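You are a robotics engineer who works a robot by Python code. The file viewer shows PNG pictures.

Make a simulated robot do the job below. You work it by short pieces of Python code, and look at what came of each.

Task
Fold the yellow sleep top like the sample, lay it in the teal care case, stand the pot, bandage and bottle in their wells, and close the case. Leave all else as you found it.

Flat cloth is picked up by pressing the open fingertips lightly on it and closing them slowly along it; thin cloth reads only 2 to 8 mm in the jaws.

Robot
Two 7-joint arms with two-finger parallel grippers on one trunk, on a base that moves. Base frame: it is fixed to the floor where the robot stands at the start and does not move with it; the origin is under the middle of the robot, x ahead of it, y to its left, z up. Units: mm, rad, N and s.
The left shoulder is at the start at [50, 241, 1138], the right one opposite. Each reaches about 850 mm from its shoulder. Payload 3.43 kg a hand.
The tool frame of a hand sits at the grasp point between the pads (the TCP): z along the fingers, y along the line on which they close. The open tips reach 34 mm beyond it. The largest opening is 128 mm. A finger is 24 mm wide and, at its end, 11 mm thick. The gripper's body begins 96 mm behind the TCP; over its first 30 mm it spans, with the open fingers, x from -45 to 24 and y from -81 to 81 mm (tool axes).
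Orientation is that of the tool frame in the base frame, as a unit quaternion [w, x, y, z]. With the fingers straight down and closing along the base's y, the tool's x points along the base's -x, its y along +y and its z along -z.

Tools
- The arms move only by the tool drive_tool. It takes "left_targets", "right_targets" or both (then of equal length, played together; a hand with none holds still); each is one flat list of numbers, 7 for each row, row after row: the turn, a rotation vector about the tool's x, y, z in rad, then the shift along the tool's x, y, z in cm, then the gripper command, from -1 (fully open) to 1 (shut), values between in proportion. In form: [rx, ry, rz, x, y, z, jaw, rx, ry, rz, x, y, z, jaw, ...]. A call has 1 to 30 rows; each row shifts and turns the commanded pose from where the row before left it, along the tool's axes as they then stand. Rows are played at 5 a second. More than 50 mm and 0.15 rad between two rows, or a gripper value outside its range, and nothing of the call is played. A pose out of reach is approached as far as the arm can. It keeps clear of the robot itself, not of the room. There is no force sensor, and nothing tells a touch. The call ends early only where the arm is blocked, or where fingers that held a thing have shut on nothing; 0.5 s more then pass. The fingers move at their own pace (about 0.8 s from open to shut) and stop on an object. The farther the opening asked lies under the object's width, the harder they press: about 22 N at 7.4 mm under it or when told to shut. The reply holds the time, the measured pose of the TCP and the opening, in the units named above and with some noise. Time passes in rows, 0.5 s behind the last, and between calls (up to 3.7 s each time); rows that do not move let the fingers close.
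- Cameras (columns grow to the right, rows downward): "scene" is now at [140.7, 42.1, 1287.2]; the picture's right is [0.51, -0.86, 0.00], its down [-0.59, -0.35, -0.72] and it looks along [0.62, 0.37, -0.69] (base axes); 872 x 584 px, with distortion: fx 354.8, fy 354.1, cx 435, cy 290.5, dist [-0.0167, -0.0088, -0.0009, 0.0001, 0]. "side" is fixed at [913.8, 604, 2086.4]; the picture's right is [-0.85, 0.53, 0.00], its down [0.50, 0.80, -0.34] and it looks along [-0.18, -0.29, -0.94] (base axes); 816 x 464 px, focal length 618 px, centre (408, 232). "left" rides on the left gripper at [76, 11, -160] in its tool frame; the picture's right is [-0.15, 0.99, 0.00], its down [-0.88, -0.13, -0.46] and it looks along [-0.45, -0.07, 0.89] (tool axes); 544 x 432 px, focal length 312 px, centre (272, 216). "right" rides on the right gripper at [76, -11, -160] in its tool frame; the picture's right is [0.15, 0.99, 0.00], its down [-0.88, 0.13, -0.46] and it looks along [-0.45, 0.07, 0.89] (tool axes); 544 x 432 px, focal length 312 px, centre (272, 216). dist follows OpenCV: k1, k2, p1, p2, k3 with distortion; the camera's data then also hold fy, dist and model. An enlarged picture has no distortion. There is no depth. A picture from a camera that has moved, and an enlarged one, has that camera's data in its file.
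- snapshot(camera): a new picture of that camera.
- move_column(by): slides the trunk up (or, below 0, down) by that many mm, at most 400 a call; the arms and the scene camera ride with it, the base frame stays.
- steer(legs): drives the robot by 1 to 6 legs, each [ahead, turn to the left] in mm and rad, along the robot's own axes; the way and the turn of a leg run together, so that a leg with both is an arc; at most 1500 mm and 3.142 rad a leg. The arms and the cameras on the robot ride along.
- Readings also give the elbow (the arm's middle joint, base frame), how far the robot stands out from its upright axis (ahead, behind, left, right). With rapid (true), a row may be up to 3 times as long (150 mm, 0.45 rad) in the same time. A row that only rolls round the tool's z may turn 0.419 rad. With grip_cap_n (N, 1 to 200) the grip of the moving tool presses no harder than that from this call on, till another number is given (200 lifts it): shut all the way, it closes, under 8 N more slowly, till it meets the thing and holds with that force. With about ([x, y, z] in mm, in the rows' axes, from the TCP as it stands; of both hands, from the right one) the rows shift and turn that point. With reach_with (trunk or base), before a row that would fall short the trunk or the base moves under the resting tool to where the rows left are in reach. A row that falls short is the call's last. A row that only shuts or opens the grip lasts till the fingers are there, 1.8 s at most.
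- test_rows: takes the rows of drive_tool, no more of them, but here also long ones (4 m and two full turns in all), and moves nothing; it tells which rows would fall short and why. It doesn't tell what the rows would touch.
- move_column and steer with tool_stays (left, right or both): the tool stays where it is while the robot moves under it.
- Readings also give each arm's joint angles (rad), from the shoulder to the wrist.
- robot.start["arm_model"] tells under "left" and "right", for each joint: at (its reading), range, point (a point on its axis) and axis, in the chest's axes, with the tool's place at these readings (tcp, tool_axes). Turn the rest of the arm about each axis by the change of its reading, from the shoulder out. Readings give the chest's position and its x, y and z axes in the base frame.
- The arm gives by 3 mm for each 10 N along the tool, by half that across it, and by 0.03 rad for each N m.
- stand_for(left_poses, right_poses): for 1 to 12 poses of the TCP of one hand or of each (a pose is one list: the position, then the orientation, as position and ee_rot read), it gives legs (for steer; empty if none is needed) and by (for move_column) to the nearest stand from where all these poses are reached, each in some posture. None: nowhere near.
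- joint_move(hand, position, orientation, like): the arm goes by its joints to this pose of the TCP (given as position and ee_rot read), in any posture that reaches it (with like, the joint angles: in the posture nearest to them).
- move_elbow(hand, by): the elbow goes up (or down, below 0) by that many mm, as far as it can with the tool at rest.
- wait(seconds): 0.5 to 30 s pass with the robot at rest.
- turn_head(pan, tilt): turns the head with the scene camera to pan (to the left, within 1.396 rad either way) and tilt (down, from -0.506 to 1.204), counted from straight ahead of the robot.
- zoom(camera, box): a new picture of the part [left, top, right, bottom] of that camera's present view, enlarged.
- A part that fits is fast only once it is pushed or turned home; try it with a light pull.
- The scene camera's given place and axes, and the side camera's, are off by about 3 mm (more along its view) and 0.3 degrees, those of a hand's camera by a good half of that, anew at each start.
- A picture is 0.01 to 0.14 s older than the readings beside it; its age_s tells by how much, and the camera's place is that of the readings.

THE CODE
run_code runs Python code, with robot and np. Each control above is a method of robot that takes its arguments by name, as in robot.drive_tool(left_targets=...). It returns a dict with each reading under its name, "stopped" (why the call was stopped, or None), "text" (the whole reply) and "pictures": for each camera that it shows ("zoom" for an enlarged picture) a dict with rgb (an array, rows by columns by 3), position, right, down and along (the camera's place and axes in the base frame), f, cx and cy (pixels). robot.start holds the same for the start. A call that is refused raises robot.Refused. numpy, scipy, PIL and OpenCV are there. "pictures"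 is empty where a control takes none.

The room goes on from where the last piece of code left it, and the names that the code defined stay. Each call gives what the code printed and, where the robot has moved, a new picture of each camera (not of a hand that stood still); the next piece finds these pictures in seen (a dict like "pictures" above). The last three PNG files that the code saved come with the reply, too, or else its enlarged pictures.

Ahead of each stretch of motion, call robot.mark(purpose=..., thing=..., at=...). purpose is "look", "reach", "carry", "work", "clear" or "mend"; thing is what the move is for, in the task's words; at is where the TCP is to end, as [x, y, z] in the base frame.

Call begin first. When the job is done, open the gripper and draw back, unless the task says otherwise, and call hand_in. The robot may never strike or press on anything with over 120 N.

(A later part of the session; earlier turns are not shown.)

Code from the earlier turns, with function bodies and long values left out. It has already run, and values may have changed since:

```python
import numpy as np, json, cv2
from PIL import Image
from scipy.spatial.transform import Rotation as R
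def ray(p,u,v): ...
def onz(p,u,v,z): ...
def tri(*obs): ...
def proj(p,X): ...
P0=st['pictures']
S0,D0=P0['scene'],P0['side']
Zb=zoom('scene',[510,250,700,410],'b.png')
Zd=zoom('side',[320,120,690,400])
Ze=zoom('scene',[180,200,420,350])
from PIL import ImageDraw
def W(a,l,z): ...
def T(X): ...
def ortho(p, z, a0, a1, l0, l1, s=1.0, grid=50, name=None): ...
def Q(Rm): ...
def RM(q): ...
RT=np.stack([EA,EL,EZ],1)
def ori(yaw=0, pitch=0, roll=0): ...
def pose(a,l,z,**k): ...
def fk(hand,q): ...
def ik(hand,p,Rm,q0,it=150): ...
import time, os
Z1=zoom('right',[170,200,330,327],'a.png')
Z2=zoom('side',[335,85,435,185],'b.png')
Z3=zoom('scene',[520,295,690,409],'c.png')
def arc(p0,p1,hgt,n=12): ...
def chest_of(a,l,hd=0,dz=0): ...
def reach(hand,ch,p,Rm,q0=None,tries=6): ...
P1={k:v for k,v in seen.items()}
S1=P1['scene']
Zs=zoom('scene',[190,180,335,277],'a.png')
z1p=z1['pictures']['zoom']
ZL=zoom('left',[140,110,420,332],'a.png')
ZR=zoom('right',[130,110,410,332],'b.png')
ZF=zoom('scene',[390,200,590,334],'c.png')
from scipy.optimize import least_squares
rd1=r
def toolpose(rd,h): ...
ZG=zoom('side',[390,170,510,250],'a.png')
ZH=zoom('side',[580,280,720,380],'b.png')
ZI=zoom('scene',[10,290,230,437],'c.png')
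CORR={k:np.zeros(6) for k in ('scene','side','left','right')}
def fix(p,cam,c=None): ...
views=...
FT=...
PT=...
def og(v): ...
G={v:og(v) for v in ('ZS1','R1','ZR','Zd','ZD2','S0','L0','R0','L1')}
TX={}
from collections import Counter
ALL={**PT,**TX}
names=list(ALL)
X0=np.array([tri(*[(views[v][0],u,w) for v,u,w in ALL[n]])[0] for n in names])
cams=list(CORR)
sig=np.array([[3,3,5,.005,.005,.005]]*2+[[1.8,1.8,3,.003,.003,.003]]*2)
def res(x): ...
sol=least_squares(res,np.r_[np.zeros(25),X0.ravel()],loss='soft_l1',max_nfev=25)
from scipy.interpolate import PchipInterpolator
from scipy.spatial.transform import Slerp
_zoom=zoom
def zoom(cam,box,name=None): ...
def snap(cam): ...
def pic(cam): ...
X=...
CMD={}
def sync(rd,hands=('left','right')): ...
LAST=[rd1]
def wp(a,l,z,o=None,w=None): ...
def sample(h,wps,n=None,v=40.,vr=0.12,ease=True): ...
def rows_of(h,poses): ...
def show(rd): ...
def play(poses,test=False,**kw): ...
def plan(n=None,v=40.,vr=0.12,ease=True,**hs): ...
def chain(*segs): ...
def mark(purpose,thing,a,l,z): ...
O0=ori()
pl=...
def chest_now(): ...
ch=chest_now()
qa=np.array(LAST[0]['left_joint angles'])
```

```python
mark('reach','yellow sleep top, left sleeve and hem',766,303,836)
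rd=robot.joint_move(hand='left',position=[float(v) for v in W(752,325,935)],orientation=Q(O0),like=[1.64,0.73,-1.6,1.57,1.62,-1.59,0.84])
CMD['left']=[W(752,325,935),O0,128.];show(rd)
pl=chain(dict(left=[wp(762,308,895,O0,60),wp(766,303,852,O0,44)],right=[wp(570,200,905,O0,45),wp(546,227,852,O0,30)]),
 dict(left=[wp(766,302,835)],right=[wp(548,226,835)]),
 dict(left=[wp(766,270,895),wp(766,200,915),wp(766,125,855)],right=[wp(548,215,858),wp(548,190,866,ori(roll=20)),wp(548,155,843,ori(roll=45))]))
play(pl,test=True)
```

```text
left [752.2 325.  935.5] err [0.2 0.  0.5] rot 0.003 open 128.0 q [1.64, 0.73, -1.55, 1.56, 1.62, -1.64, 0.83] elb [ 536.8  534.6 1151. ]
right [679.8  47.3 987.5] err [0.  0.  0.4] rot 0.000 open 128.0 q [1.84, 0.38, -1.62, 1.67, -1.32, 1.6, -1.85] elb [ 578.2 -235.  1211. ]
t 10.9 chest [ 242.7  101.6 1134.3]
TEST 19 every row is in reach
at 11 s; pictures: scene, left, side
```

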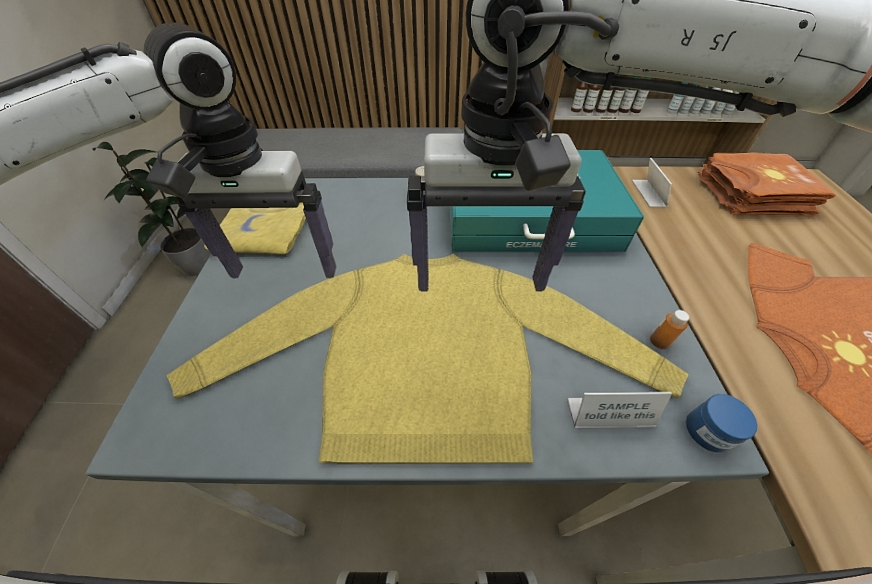

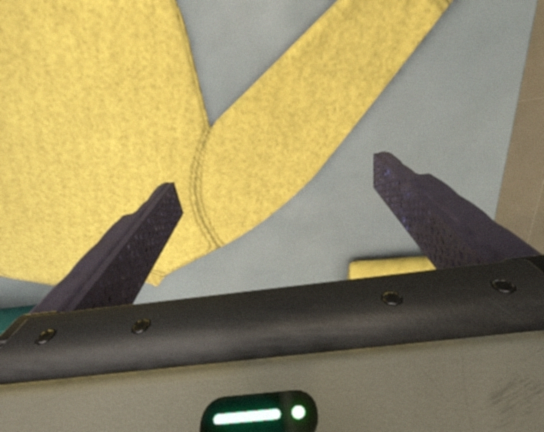

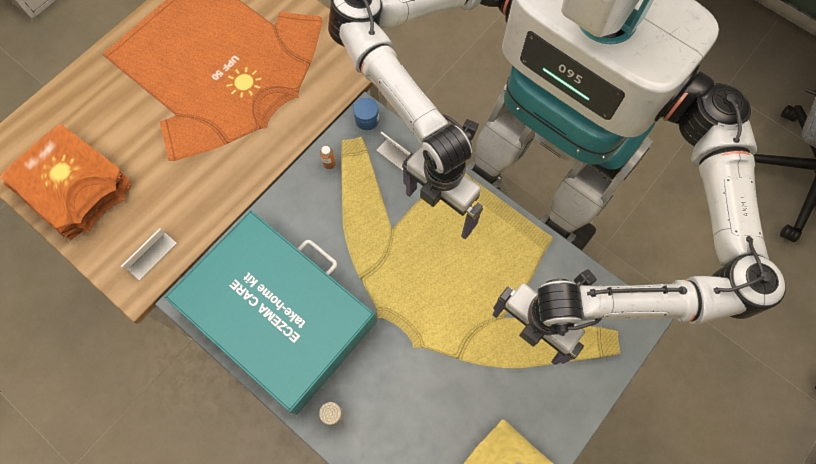

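```python
pl=chain(dict(left=[wp(762,308,895,O0,60),wp(766,303,862,O0,44),wp(766,303,841)],right=[wp(570,200,905,O0,45),wp(546,227,862,O0,32),wp(546,227,841)]))
rd=play(pl)
def overlay(p,pts,name=None,col=(255,0,0)):
    im=Image.fromarray(p['rgb'].copy());d=ImageDraw.Draw(im)
    for u,v in proj(p,np.array(pts)): d.ellipse([u-2,v-2,u+2,v+2],outline=col)
    if name: im.save(name)
    return im
```

```text
left [765.9 302.9 840.8] err [-0.1 -0.1 -0.2] rot 0.004 open 44.0 q [1.46, 0.64, -1.6, 1.48, 1.49, -1.47, 0.84] elb [ 551.3  511.7 1109. ]
right [545.9 227.1 841.1] err [-0.1  0.1  0.1] rot 0.003 open 32.6 q [1.63, -0.19, -1.8, 1.62, -1.53, 1.32, -1.34] elb [ 593.4  -61.6 1150. ]
t 13.3 chest [ 242.8  101.6 1137.3]
at 13 s; pictures: scene, right, left, side
```

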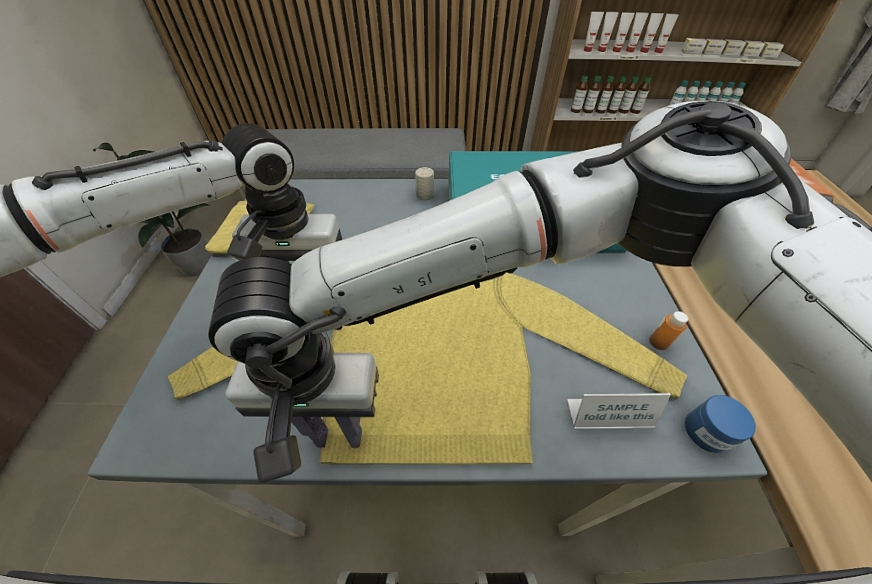

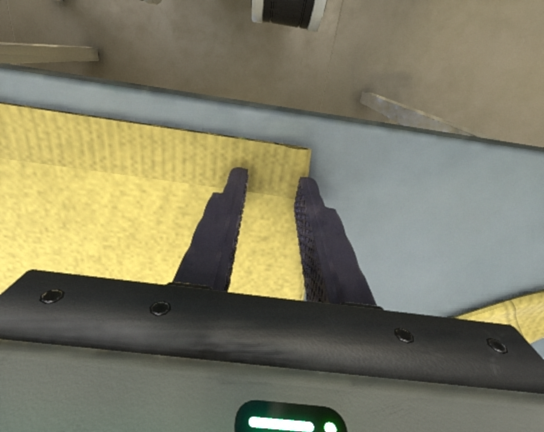

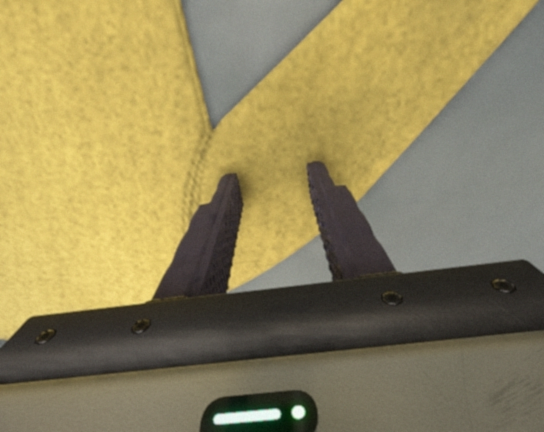

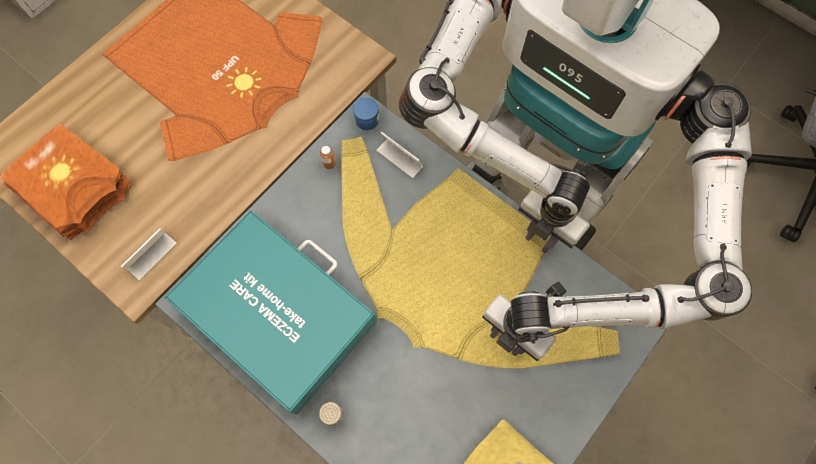

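```python
rd=play(plan(n=3,left=[wp(766,303,831.5)],right=[wp(546,227,831.5)]))
```

```text
left [766.1 302.8 836.3] err [ 0.1 -0.2  4.8] rot 0.007 open 44.0 q [1.45, 0.64, -1.6, 1.47, 1.48, -1.46, 0.84] elb [ 552.2  511.4 1106. ]
right [545.7 227.2 835.8] err [-0.3  0.2  4.3] rot 0.006 open 32.6 q [1.62, -0.2, -1.82, 1.61, -1.54, 1.32, -1.34] elb [ 593.1  -59.5 1147. ]
t 14.3 chest [ 241.5  101.2 1137.7]
at 14 s; pictures: scene, right, left, side
```

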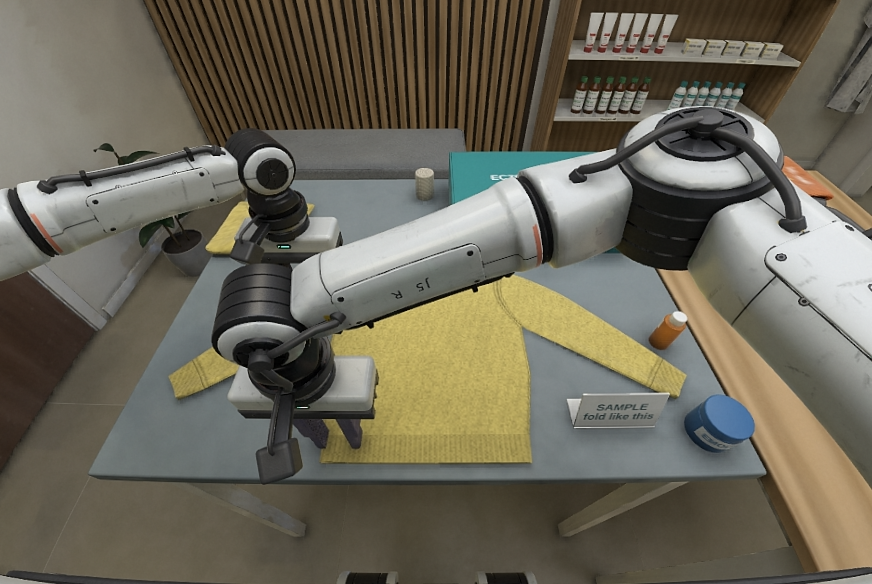

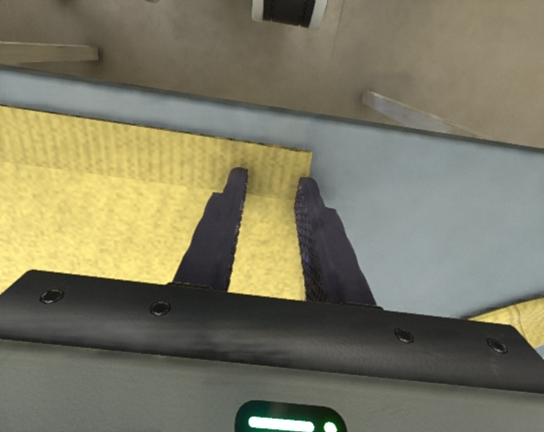

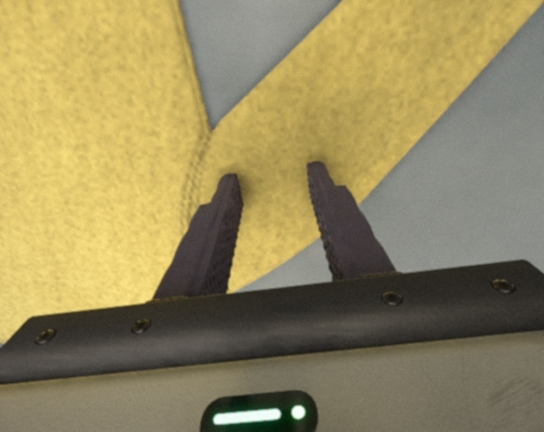

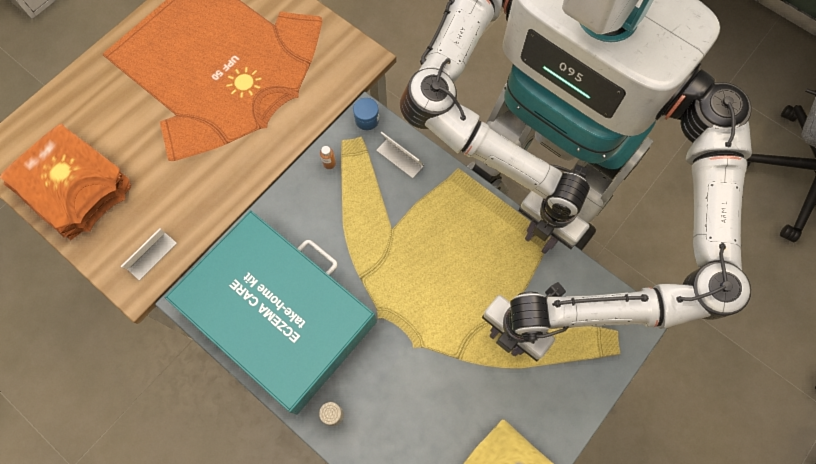

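```python
def closing(h,n=7,to=None,w1=0.):
    p,Rm,w=CMD[h];p2=p if to is None else to
    return [(p+(p2-p)*min(1,(i+1)/n),Rm,w+(w1-w)*min(1,(i+1)/n)) for i in range(n+2)]
pl={}
for h,p in (('left',W(766,303,834.2)),('right',W(546,227,833.8))):
    w=CMD[h][2];pl[h]=[(p,O0,w)]+[(p,O0,w*max(0,1-(i+1)/7)) for i in range(9)]
rd=play(pl)
```

```text
left [766.4 302.4 836.7] err [ 0.4 -0.6  2.5] rot 0.006 open 3.3 q [1.45, 0.64, -1.6, 1.47, 1.48, -1.46, 0.83] elb [ 552.2  511.4 1106. ]
right [546.3 227.4 836.1] err [0.3 0.4 2.3] rot 0.007 open 5.1 q [1.62, -0.2, -1.81, 1.61, -1.53, 1.32, -1.34] elb [ 592.1  -59.2 1146. ]
t 22.9 chest [ 242.2  101.3 1137.3]
at 23 s; pictures: scene, right, left, side
```

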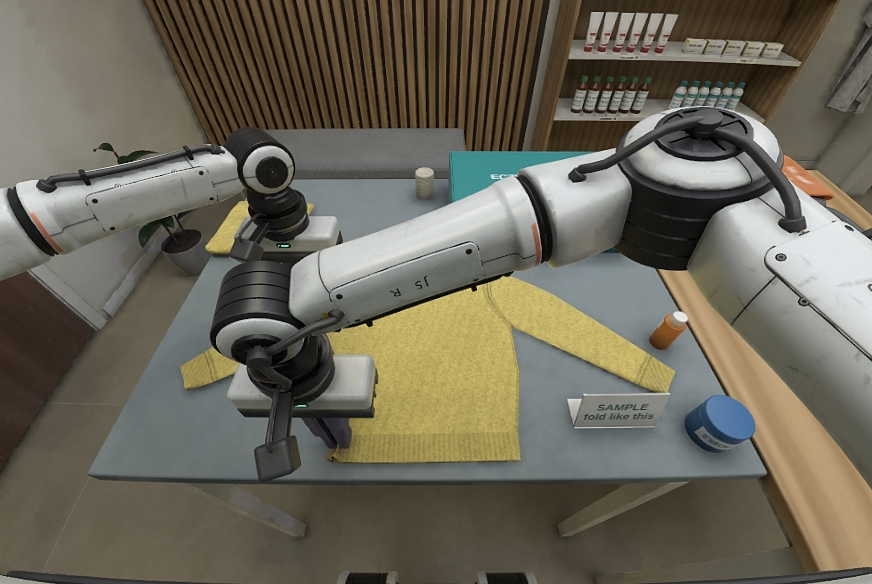

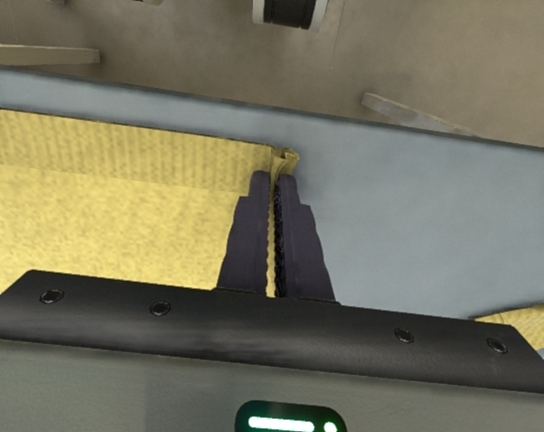

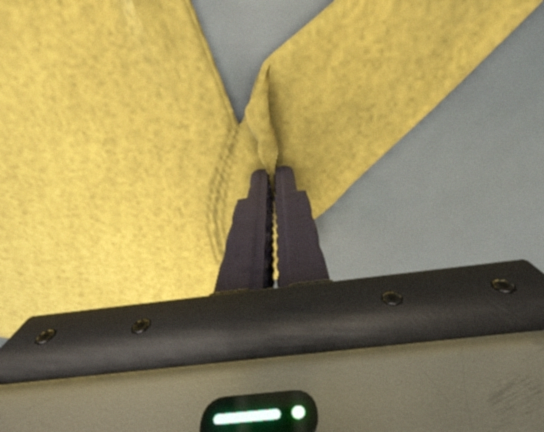

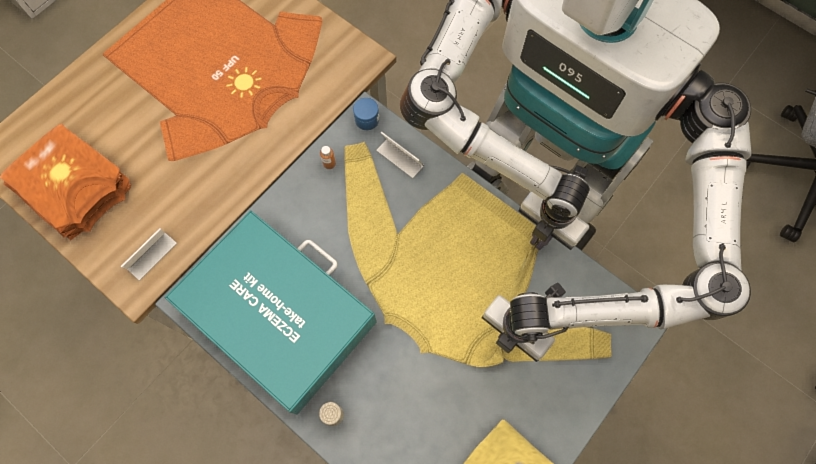

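```python
def topview(z=802,name='a.png',box=(480,930,-320,560),s=1.5,zb=(320,120,690,400)):
    return ortho(zoom('side',list(zb)),z,*box,s,name=name)
topview()
zoom('left',[190,40,360,200],'b.png');zoom('right',[210,110,350,220],'c.png')
```

```text
at 23 s; pictures: a.png, b.png, c.png
```

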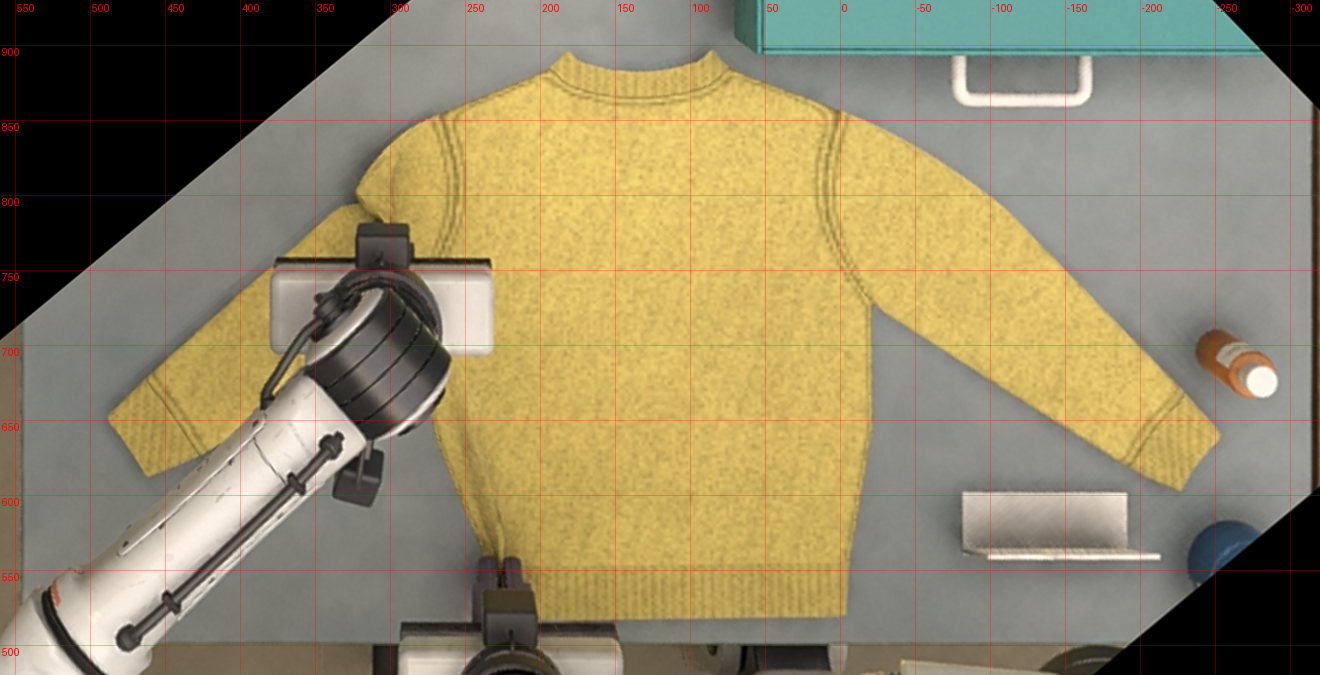

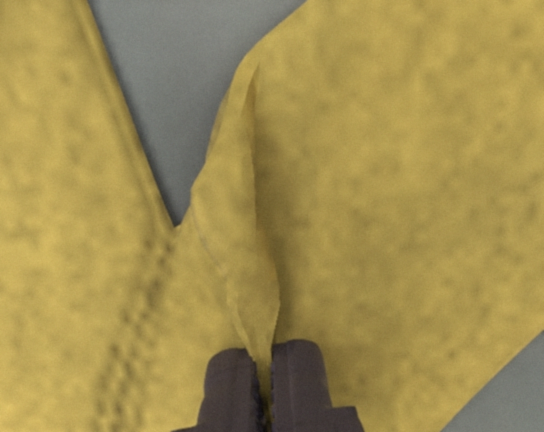

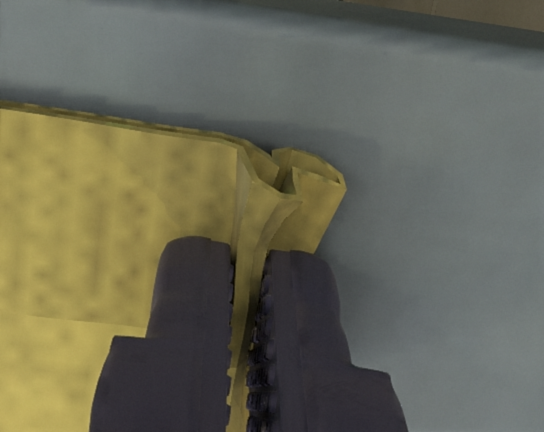

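```python
def tp(a,l,z,o,w=None): return (W(a,l,z)-34*o[:,2],o,w)
mark('work','yellow sleep top, left side fold',766,142,852)
pl=plan(n=14,left=[tp(766,285,828,O0),tp(766,255,866,O0),tp(766,218,884,O0),tp(766,178,860,O0),tp(766,141,820,O0)],
 right=[tp(546,224,815,ori(roll=8)),tp(546,215,830,ori(roll=25)),tp(546,206,828,ori(roll=40)),tp(546,200,818,ori(roll=50))])
play(pl,test=True)
rd=play(pl)
topview()
```

```text
TEST 14 every row is in reach
left [766.5 141.  854.1] err [0.5 0.  0.1] rot 0.003 open 3.3 q [1.5, 0.22, -1.61, 1.26, 1.52, -1.5, 1.04] elb [ 599.   390.2 1113. ]
right [546.3 173.7 839.7] err [ 0.3 -0.2 -0.2] rot 0.001 open 4.6 q [1.3, 0.6, -1.83, 2.17, -2.11, 0.5, -1.43] elb [ 547.  -299.4 1060. ]
t 26.2 chest [ 242.8  101.8 1136.7]
at 26 s; pictures: scene, right, left, side, a.png
```

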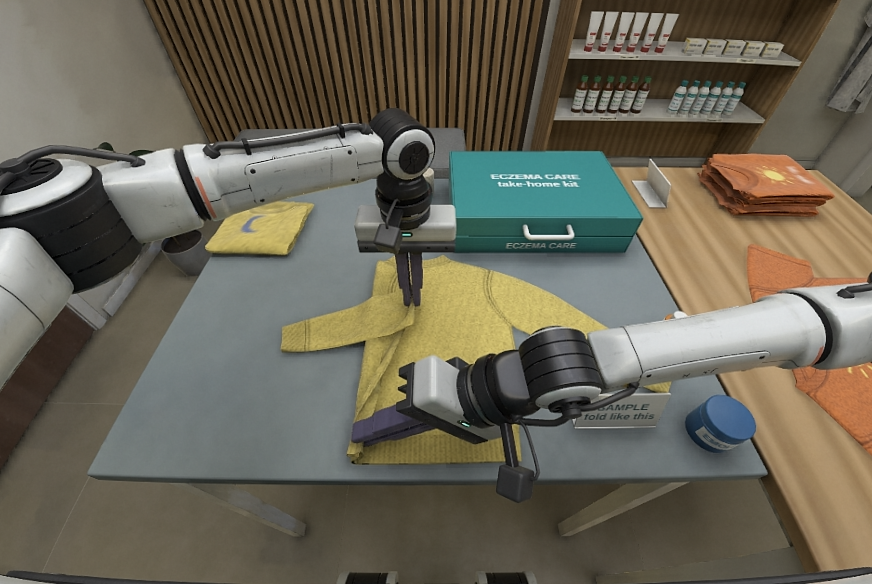

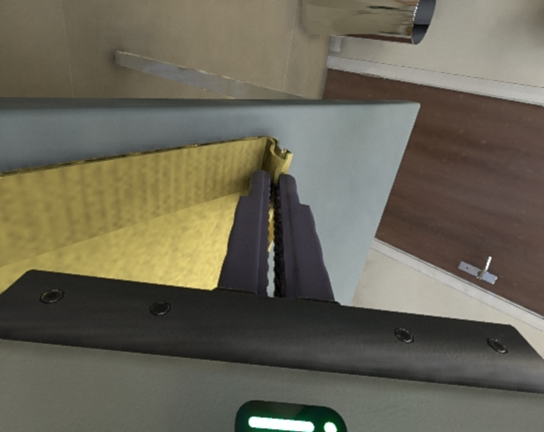

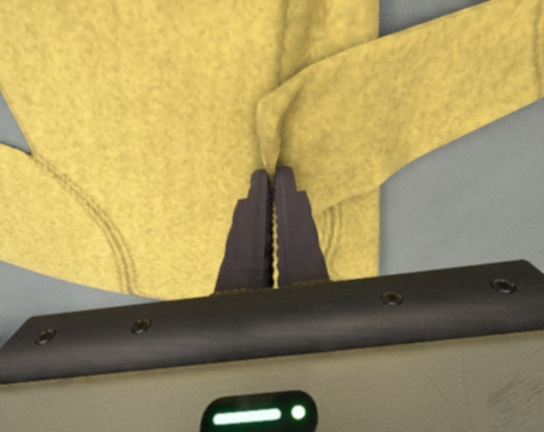

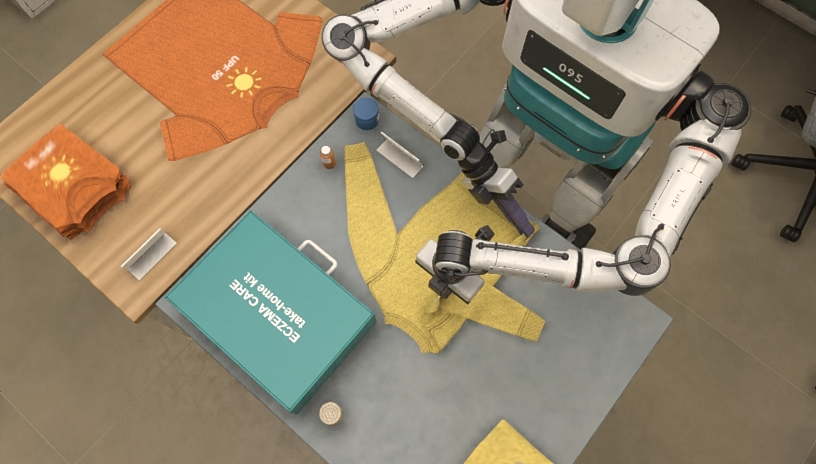

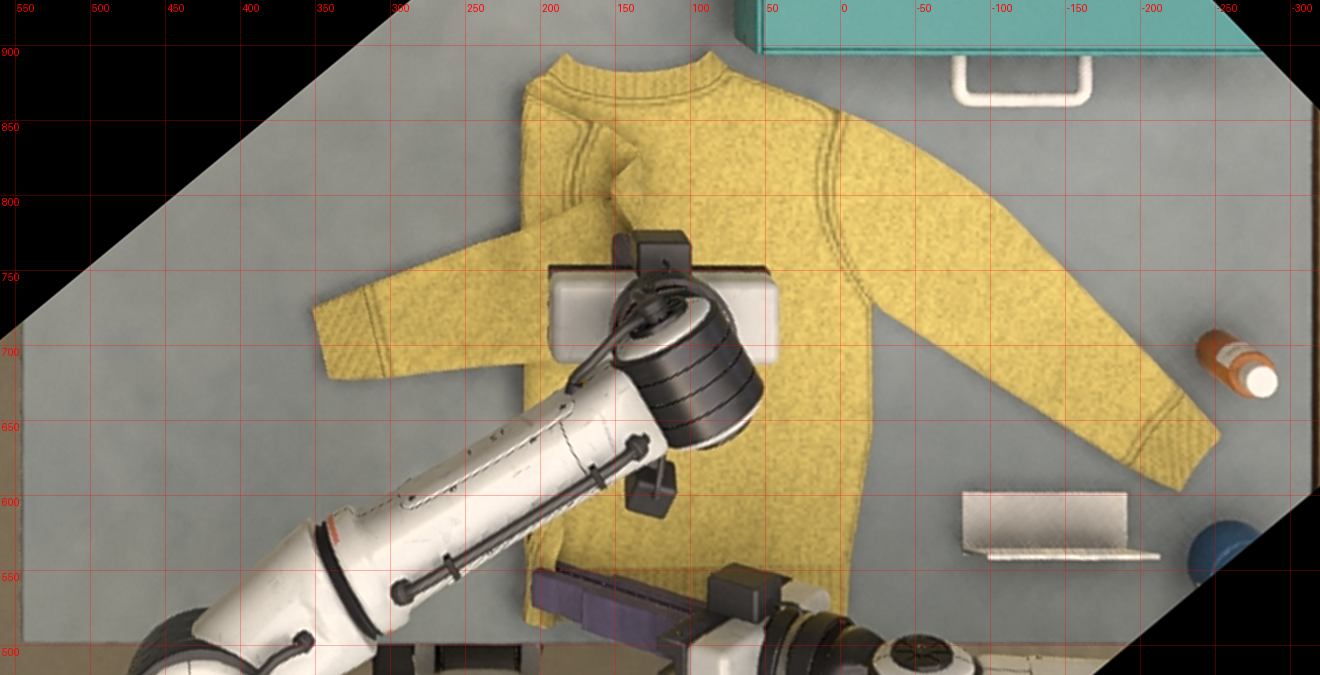

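```python
mark('clear','yellow sleep top',703,322,852)
pl=chain(dict(n=2,left=[tp(766,148,815,O0)],right=[tp(546,200,818,ori(roll=50))]),
 dict(n=2,ease=False,left=[tp(766,148,817,O0,26)],right=[tp(546,197,821,ori(roll=50),22)]),
 dict(n=2,ease=False,left=[tp(766,148,822,O0,30)],right=[tp(546,192,824,ori(roll=50),26)]),
 dict(left=[tp(762,152,868,O0,34),tp(730,250,880,ori(yaw=5),36),tp(704,316,850,ori(yaw=10),36)],right=[tp(548,160,850,ori(roll=45),30),tp(590,60,905,ori(roll=20),40),tp(680,-40,915,O0,44)]))
play(pl,test=True)
rd=play(pl)
topview()
```

```text
TEST 16 every row is in reach
left [703.9 315.7 883.8] err [-0.1 -0.3 -0.2] rot 0.006 open 36.3 q [1.52, 0.81, -1.56, 1.8, 1.52, -1.55, 1.15] elb [ 520.1  553.9 1126. ]
right [680.  -40.3 948.7] err [-0.  -0.3 -0.3] rot 0.006 open 43.3 q [1.93, 0.62, -1.87, 1.83, -1.3, 1.42, -2.0] elb [ 541.3 -303.8 1225. ]
t 30.1 chest [ 242.8  101.7 1138.4]
at 30 s; pictures: scene, right, left, side, a.png
```

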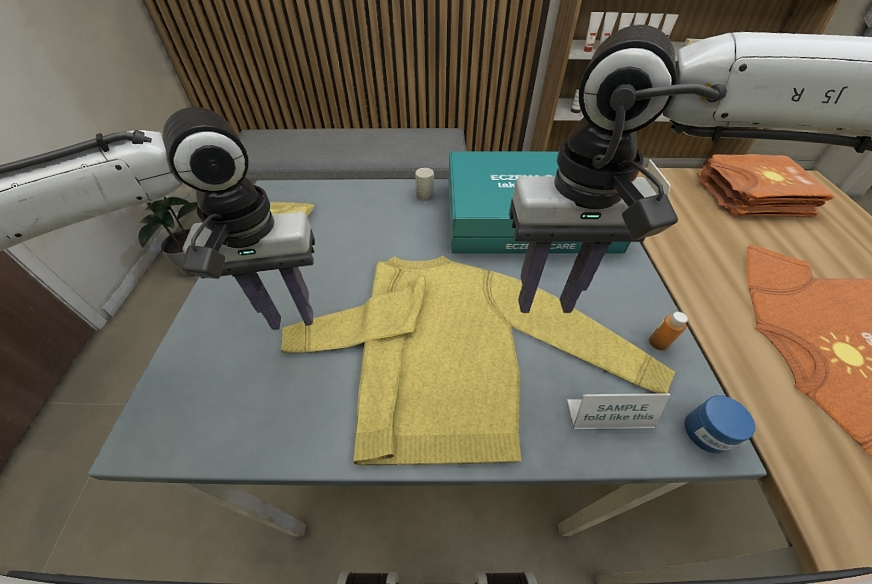

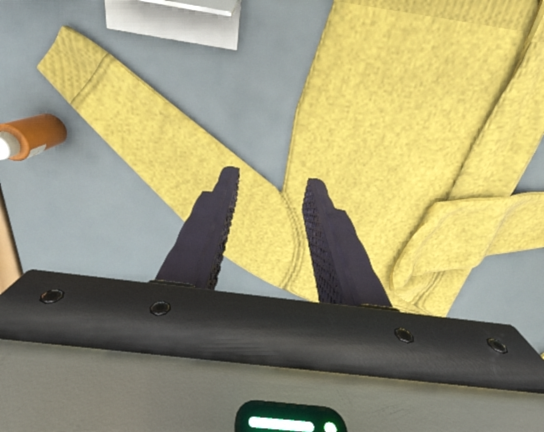

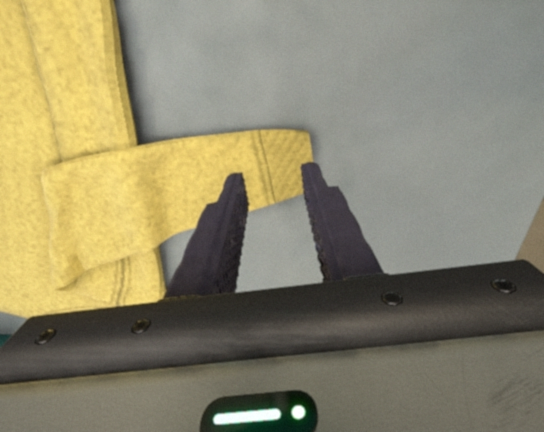

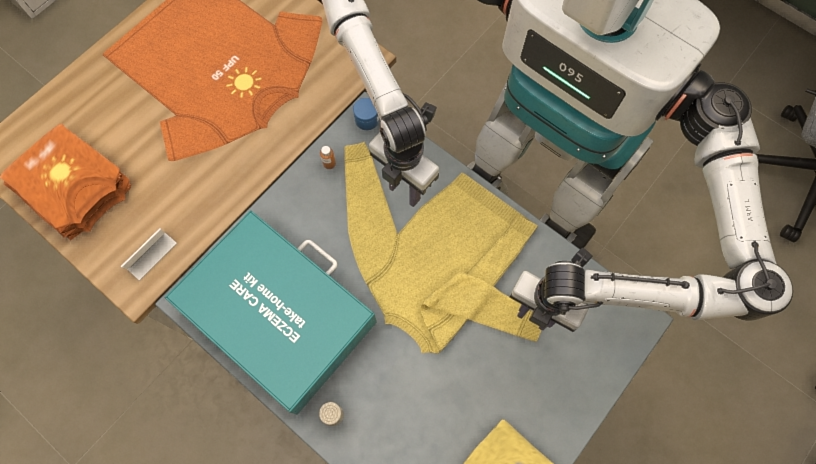

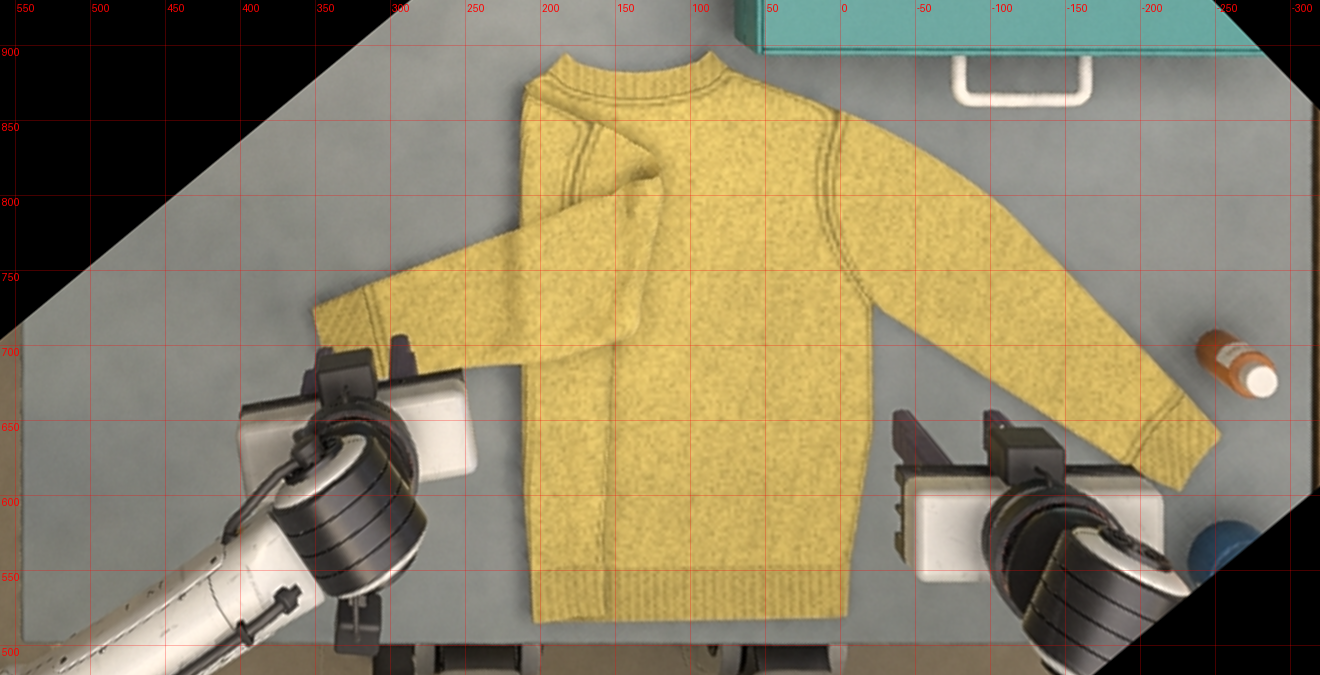

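```python
import copy
c0=Cloth(Lg=14)
c0.run(1.5,[c0.grip(765,295,arc((765,295,0),(765,95,15),95)),c0.grip(535,225,arc((535,225,0),(535,160,15),35))]);c0.run(.4)
ids=np.concatenate([c0.near0(a,l,7)[:1] for a,l in ((625,445),(635,455),(645,465))]);print(c0.X[ids])
def cuffpath(c,pts,yaws):
    base=c.X[ids].copy();m=base.mean(0);P=np.vstack([m,pts]);cl=np.r_[0,np.cumsum(np.linalg.norm(np.diff(P,axis=0),axis=1))];cl/=cl[-1]
    f=PchipInterpolator(cl,P)
    def path(t):
        u=t*t*(3-2*t);y=np.radians(np.interp(u,cl,[0]+yaws));Rz=np.array([[np.cos(y),-np.sin(y),0],[np.sin(y),np.cos(y),0],[0,0,1]])
        return f(u)+(base-m)@Rz.T
    return ids,path
ims=[c0.draw()[:,130:520]];t0=time.time()
for pts,yw in [([(650,250,40),(590,190,35),(570,135,20)],[25,55,75]),
               ([(700,220,110),(690,120,160),(630,110,100),(570,135,20)],[15,50,75,75]),
               ([(700,220,110),(700,110,170),(670,50,130),(610,90,70),(570,135,20)],[15,50,80,80,75]),
               ([(720,220,120),(740,110,190),(700,70,150),(630,100,85),(570,130,20)],[15,50,80,80,75])]:
    c=copy.deepcopy(c0);c.run(2.2,[cuffpath(c,pts,yw)]);c.run(.4);ims.append(c.draw()[:,240:520])
Image.fromarray(np.hstack(ims)).save('a.png');print(time.time()-t0)
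```

```text
[[710.2 298.9   0. ]
 [723.6 302.9   0. ]
 [737.  306.9   0. ]]
12.143588542938232
at 30 s; pictures: a.png
```

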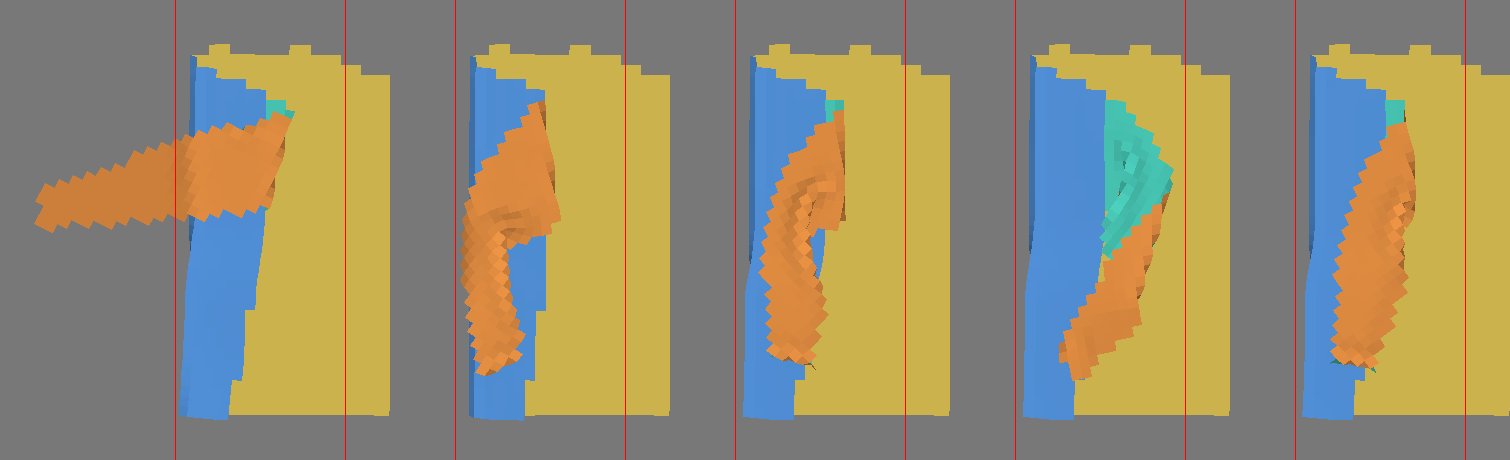

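```python
mark('reach','yellow sleep top, left cuff',707,318,834)
o=ori(yaw=10)
pl=chain(dict(n=5,left=[wp(707,318.5,850,o,33),wp(707,318.5,834.2,o,32)],right=[wp(700,-150,950,O0,44)]))
p0=W(707,318.5,834.2);p1=W(709,306,834.2)
pl['left']+=[(p0,o,32)]+[(p0+(p1-p0)*(i+1)/8,o,32*(1-(i+1)/8)) for i in range(8)]+[(p1,o,0)]*2
rd=play(pl)
```

```text
left [710.1 305.5 836.7] err [ 1.1 -0.5  2.5] rot 0.008 open 4.2 q [1.45, 0.76, -1.62, 1.74, 1.46, -1.46, 1.16] elb [ 529.9  542.2 1108. ]
right [ 699.5 -150.5  949.7] err [-0.5 -0.5 -0.3] rot 0.004 open 43.3 q [1.95, 0.88, -1.92, 1.8, -1.34, 1.48, -2.28] elb [ 491.8 -366.2 1210. ]
t 33.4 chest [ 242.3  101.5 1137.7]
at 33 s; pictures: scene, right, left, side
```

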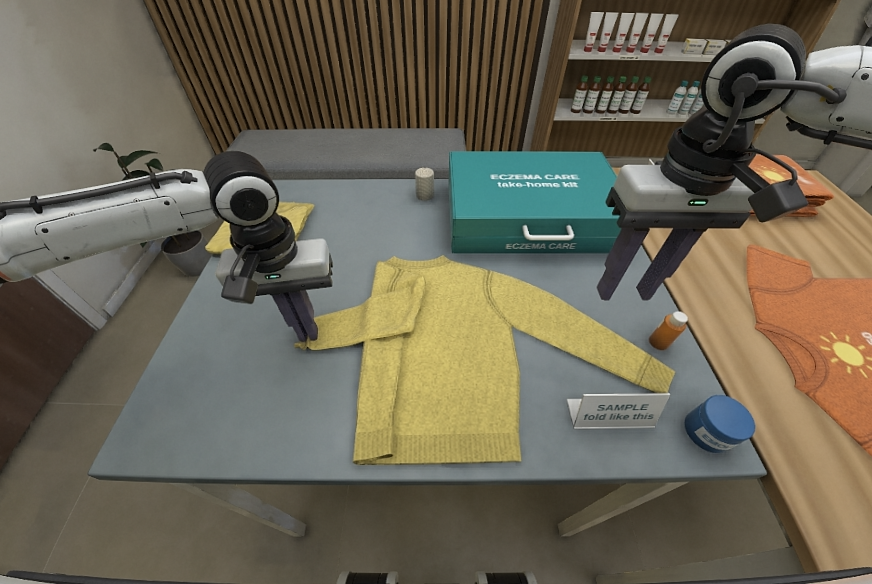

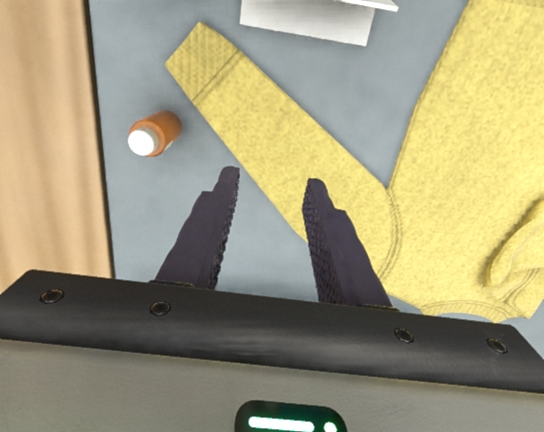

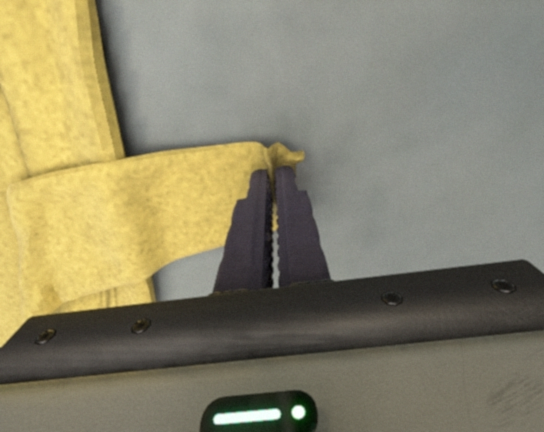

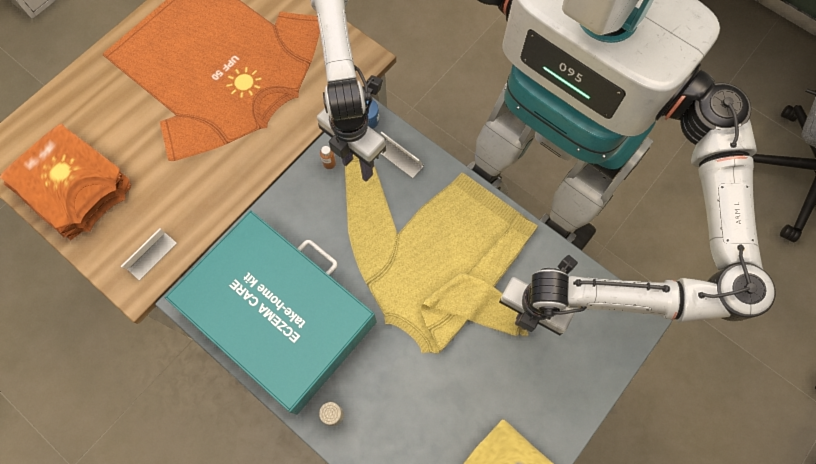

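```python
mark('work','yellow sleep top, left sleeve',582,155,852)
pl=plan(v=34,left=[tp(712,285,845,ori(yaw=14)),tp(722,232,915,ori(yaw=30)),tp(740,140,975,ori(yaw=60)),tp(700,102,942,ori(yaw=85)),tp(635,126,878,ori(yaw=88)),tp(584,155,822,ori(yaw=85))])
play(pl,test=True)
```

```text
TEST 22 every row is in reach
at 33 s; pictures: scene, side
```

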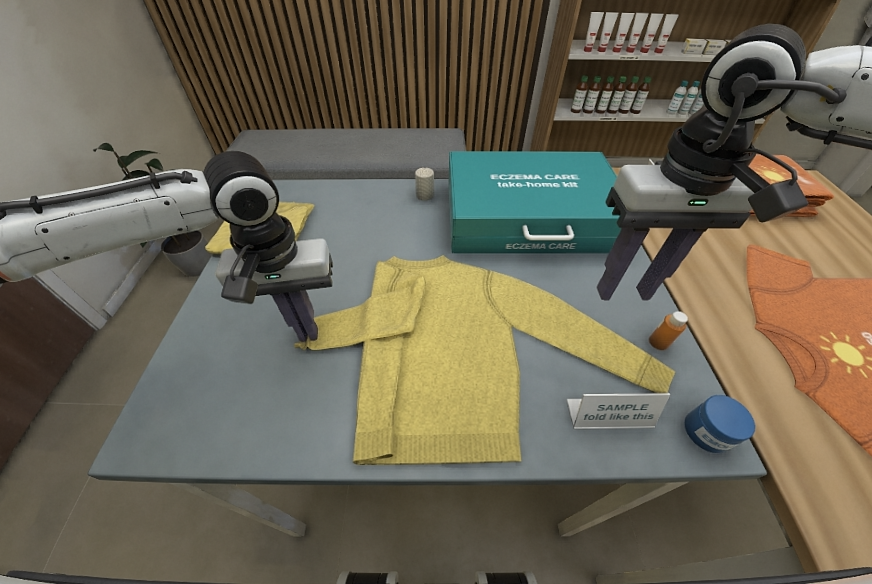

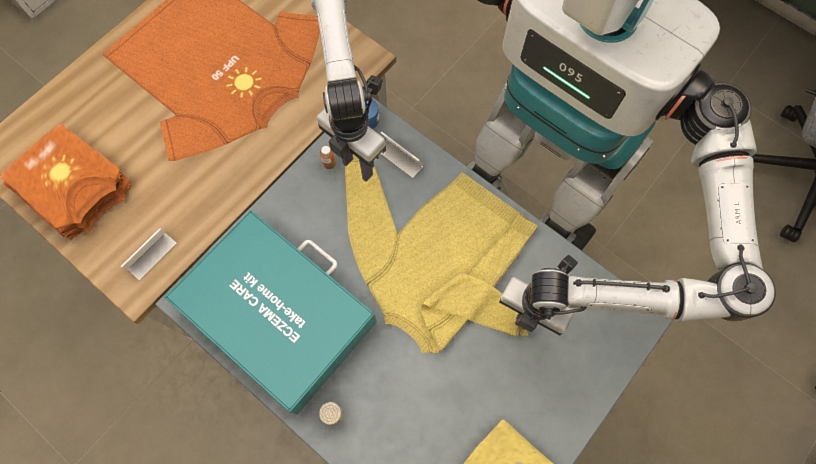

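```python
rd=play(pl)
topview()
```

```text
left [583.5 154.5 855.7] err [-0.5 -0.5 -0.3] rot 0.005 open 4.0 q [2.17, 0.13, -2.32, 2.06, 1.93, -0.78, 3.03] elb [ 555.9  368.8 1300. ]
right [ 699.9 -150.2  950. ] err [-0.1 -0.2  0. ] rot 0.004 open 43.3 q [1.95, 0.88, -1.92, 1.8, -1.34, 1.48, -2.28] elb [ 491.8 -366.2 1210. ]
t 38.5 chest [ 242.8  101.7 1137.8]
at 38 s; pictures: scene, left, side, a.png
```

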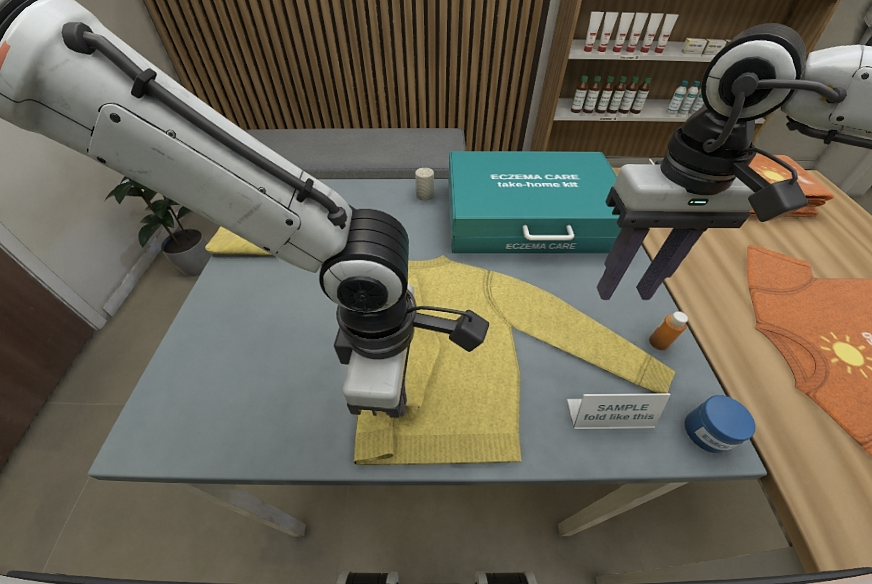

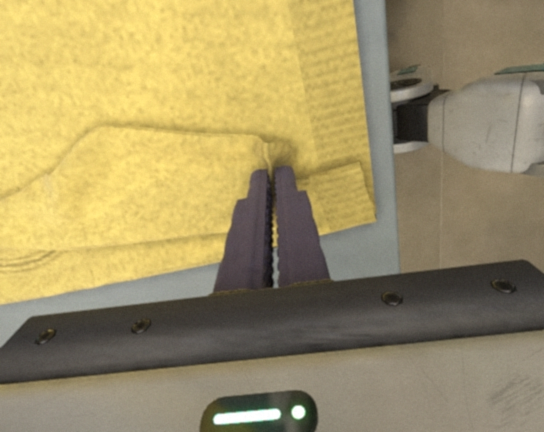

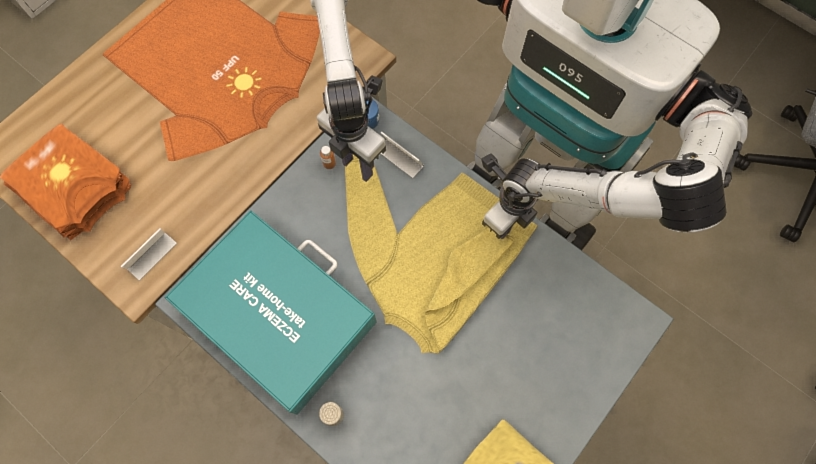

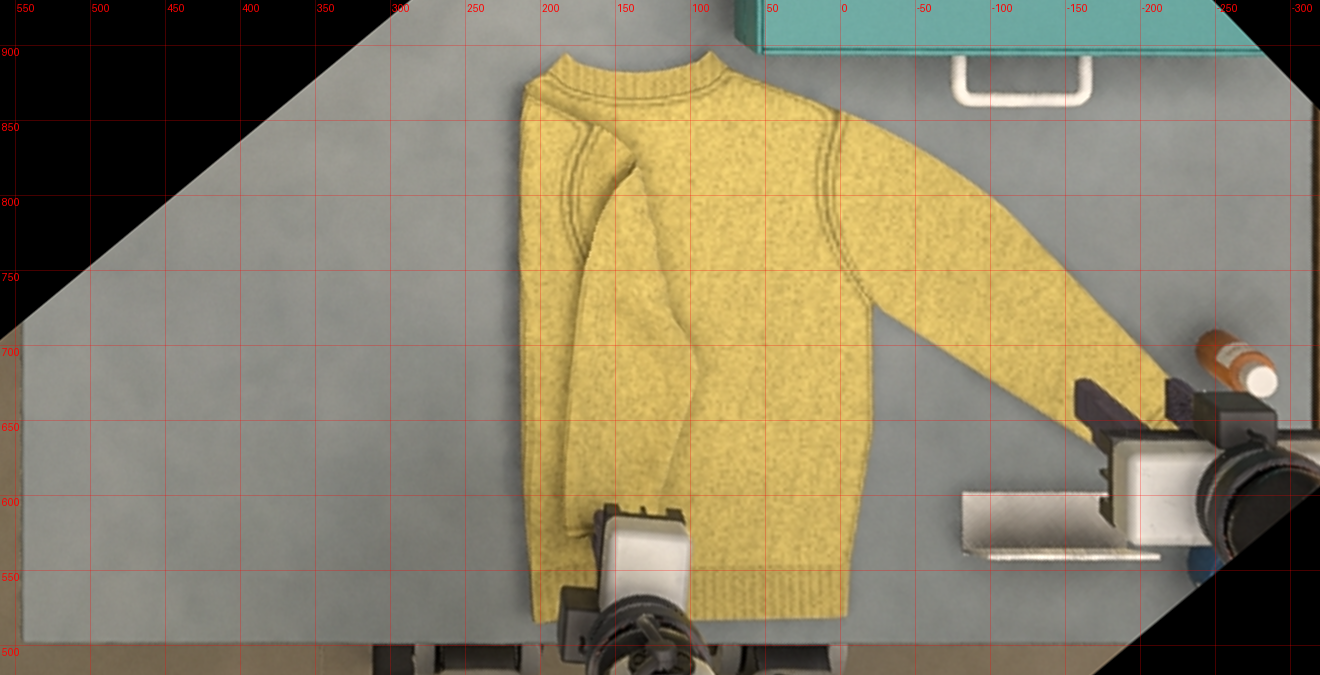

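```python
mark('reach','yellow sleep top, right sleeve and hem',766,-55,834)
o=ori(yaw=85)
pl=chain(dict(n=3,ease=False,left=[tp(580,155,820,o,36)]),
 dict(left=[tp(574,152,860,ori(yaw=80),38),tp(556,80,875,ori(yaw=35),34),tp(546,20,840,O0,32),tp(546,17,812,O0,32)],right=[wp(745,-85,900,O0,44),wp(766,-55,865),wp(766,-55,846)]))
play(pl,test=True)
rd=play(pl)
topview()
```

```text
TEST 20 every row is in reach
left [545.7  16.2 845.4] err [-0.3 -0.8 -0.6] rot 0.006 open 33.4 q [1.94, -0.18, -2.04, 1.77, 1.88, -1.0, 1.77] elb [ 577.4  269.7 1238. ]
right [766.1 -55.1 845.4] err [ 0.1 -0.1 -0.6] rot 0.003 open 43.3 q [1.69, 0.5, -1.93, 1.45, -1.43, 1.28, -2.23] elb [ 572.4 -271.  1163. ]
t 42.8 chest [ 242.9  101.6 1137.3]
at 43 s; pictures: scene, right, left, side, a.png
```

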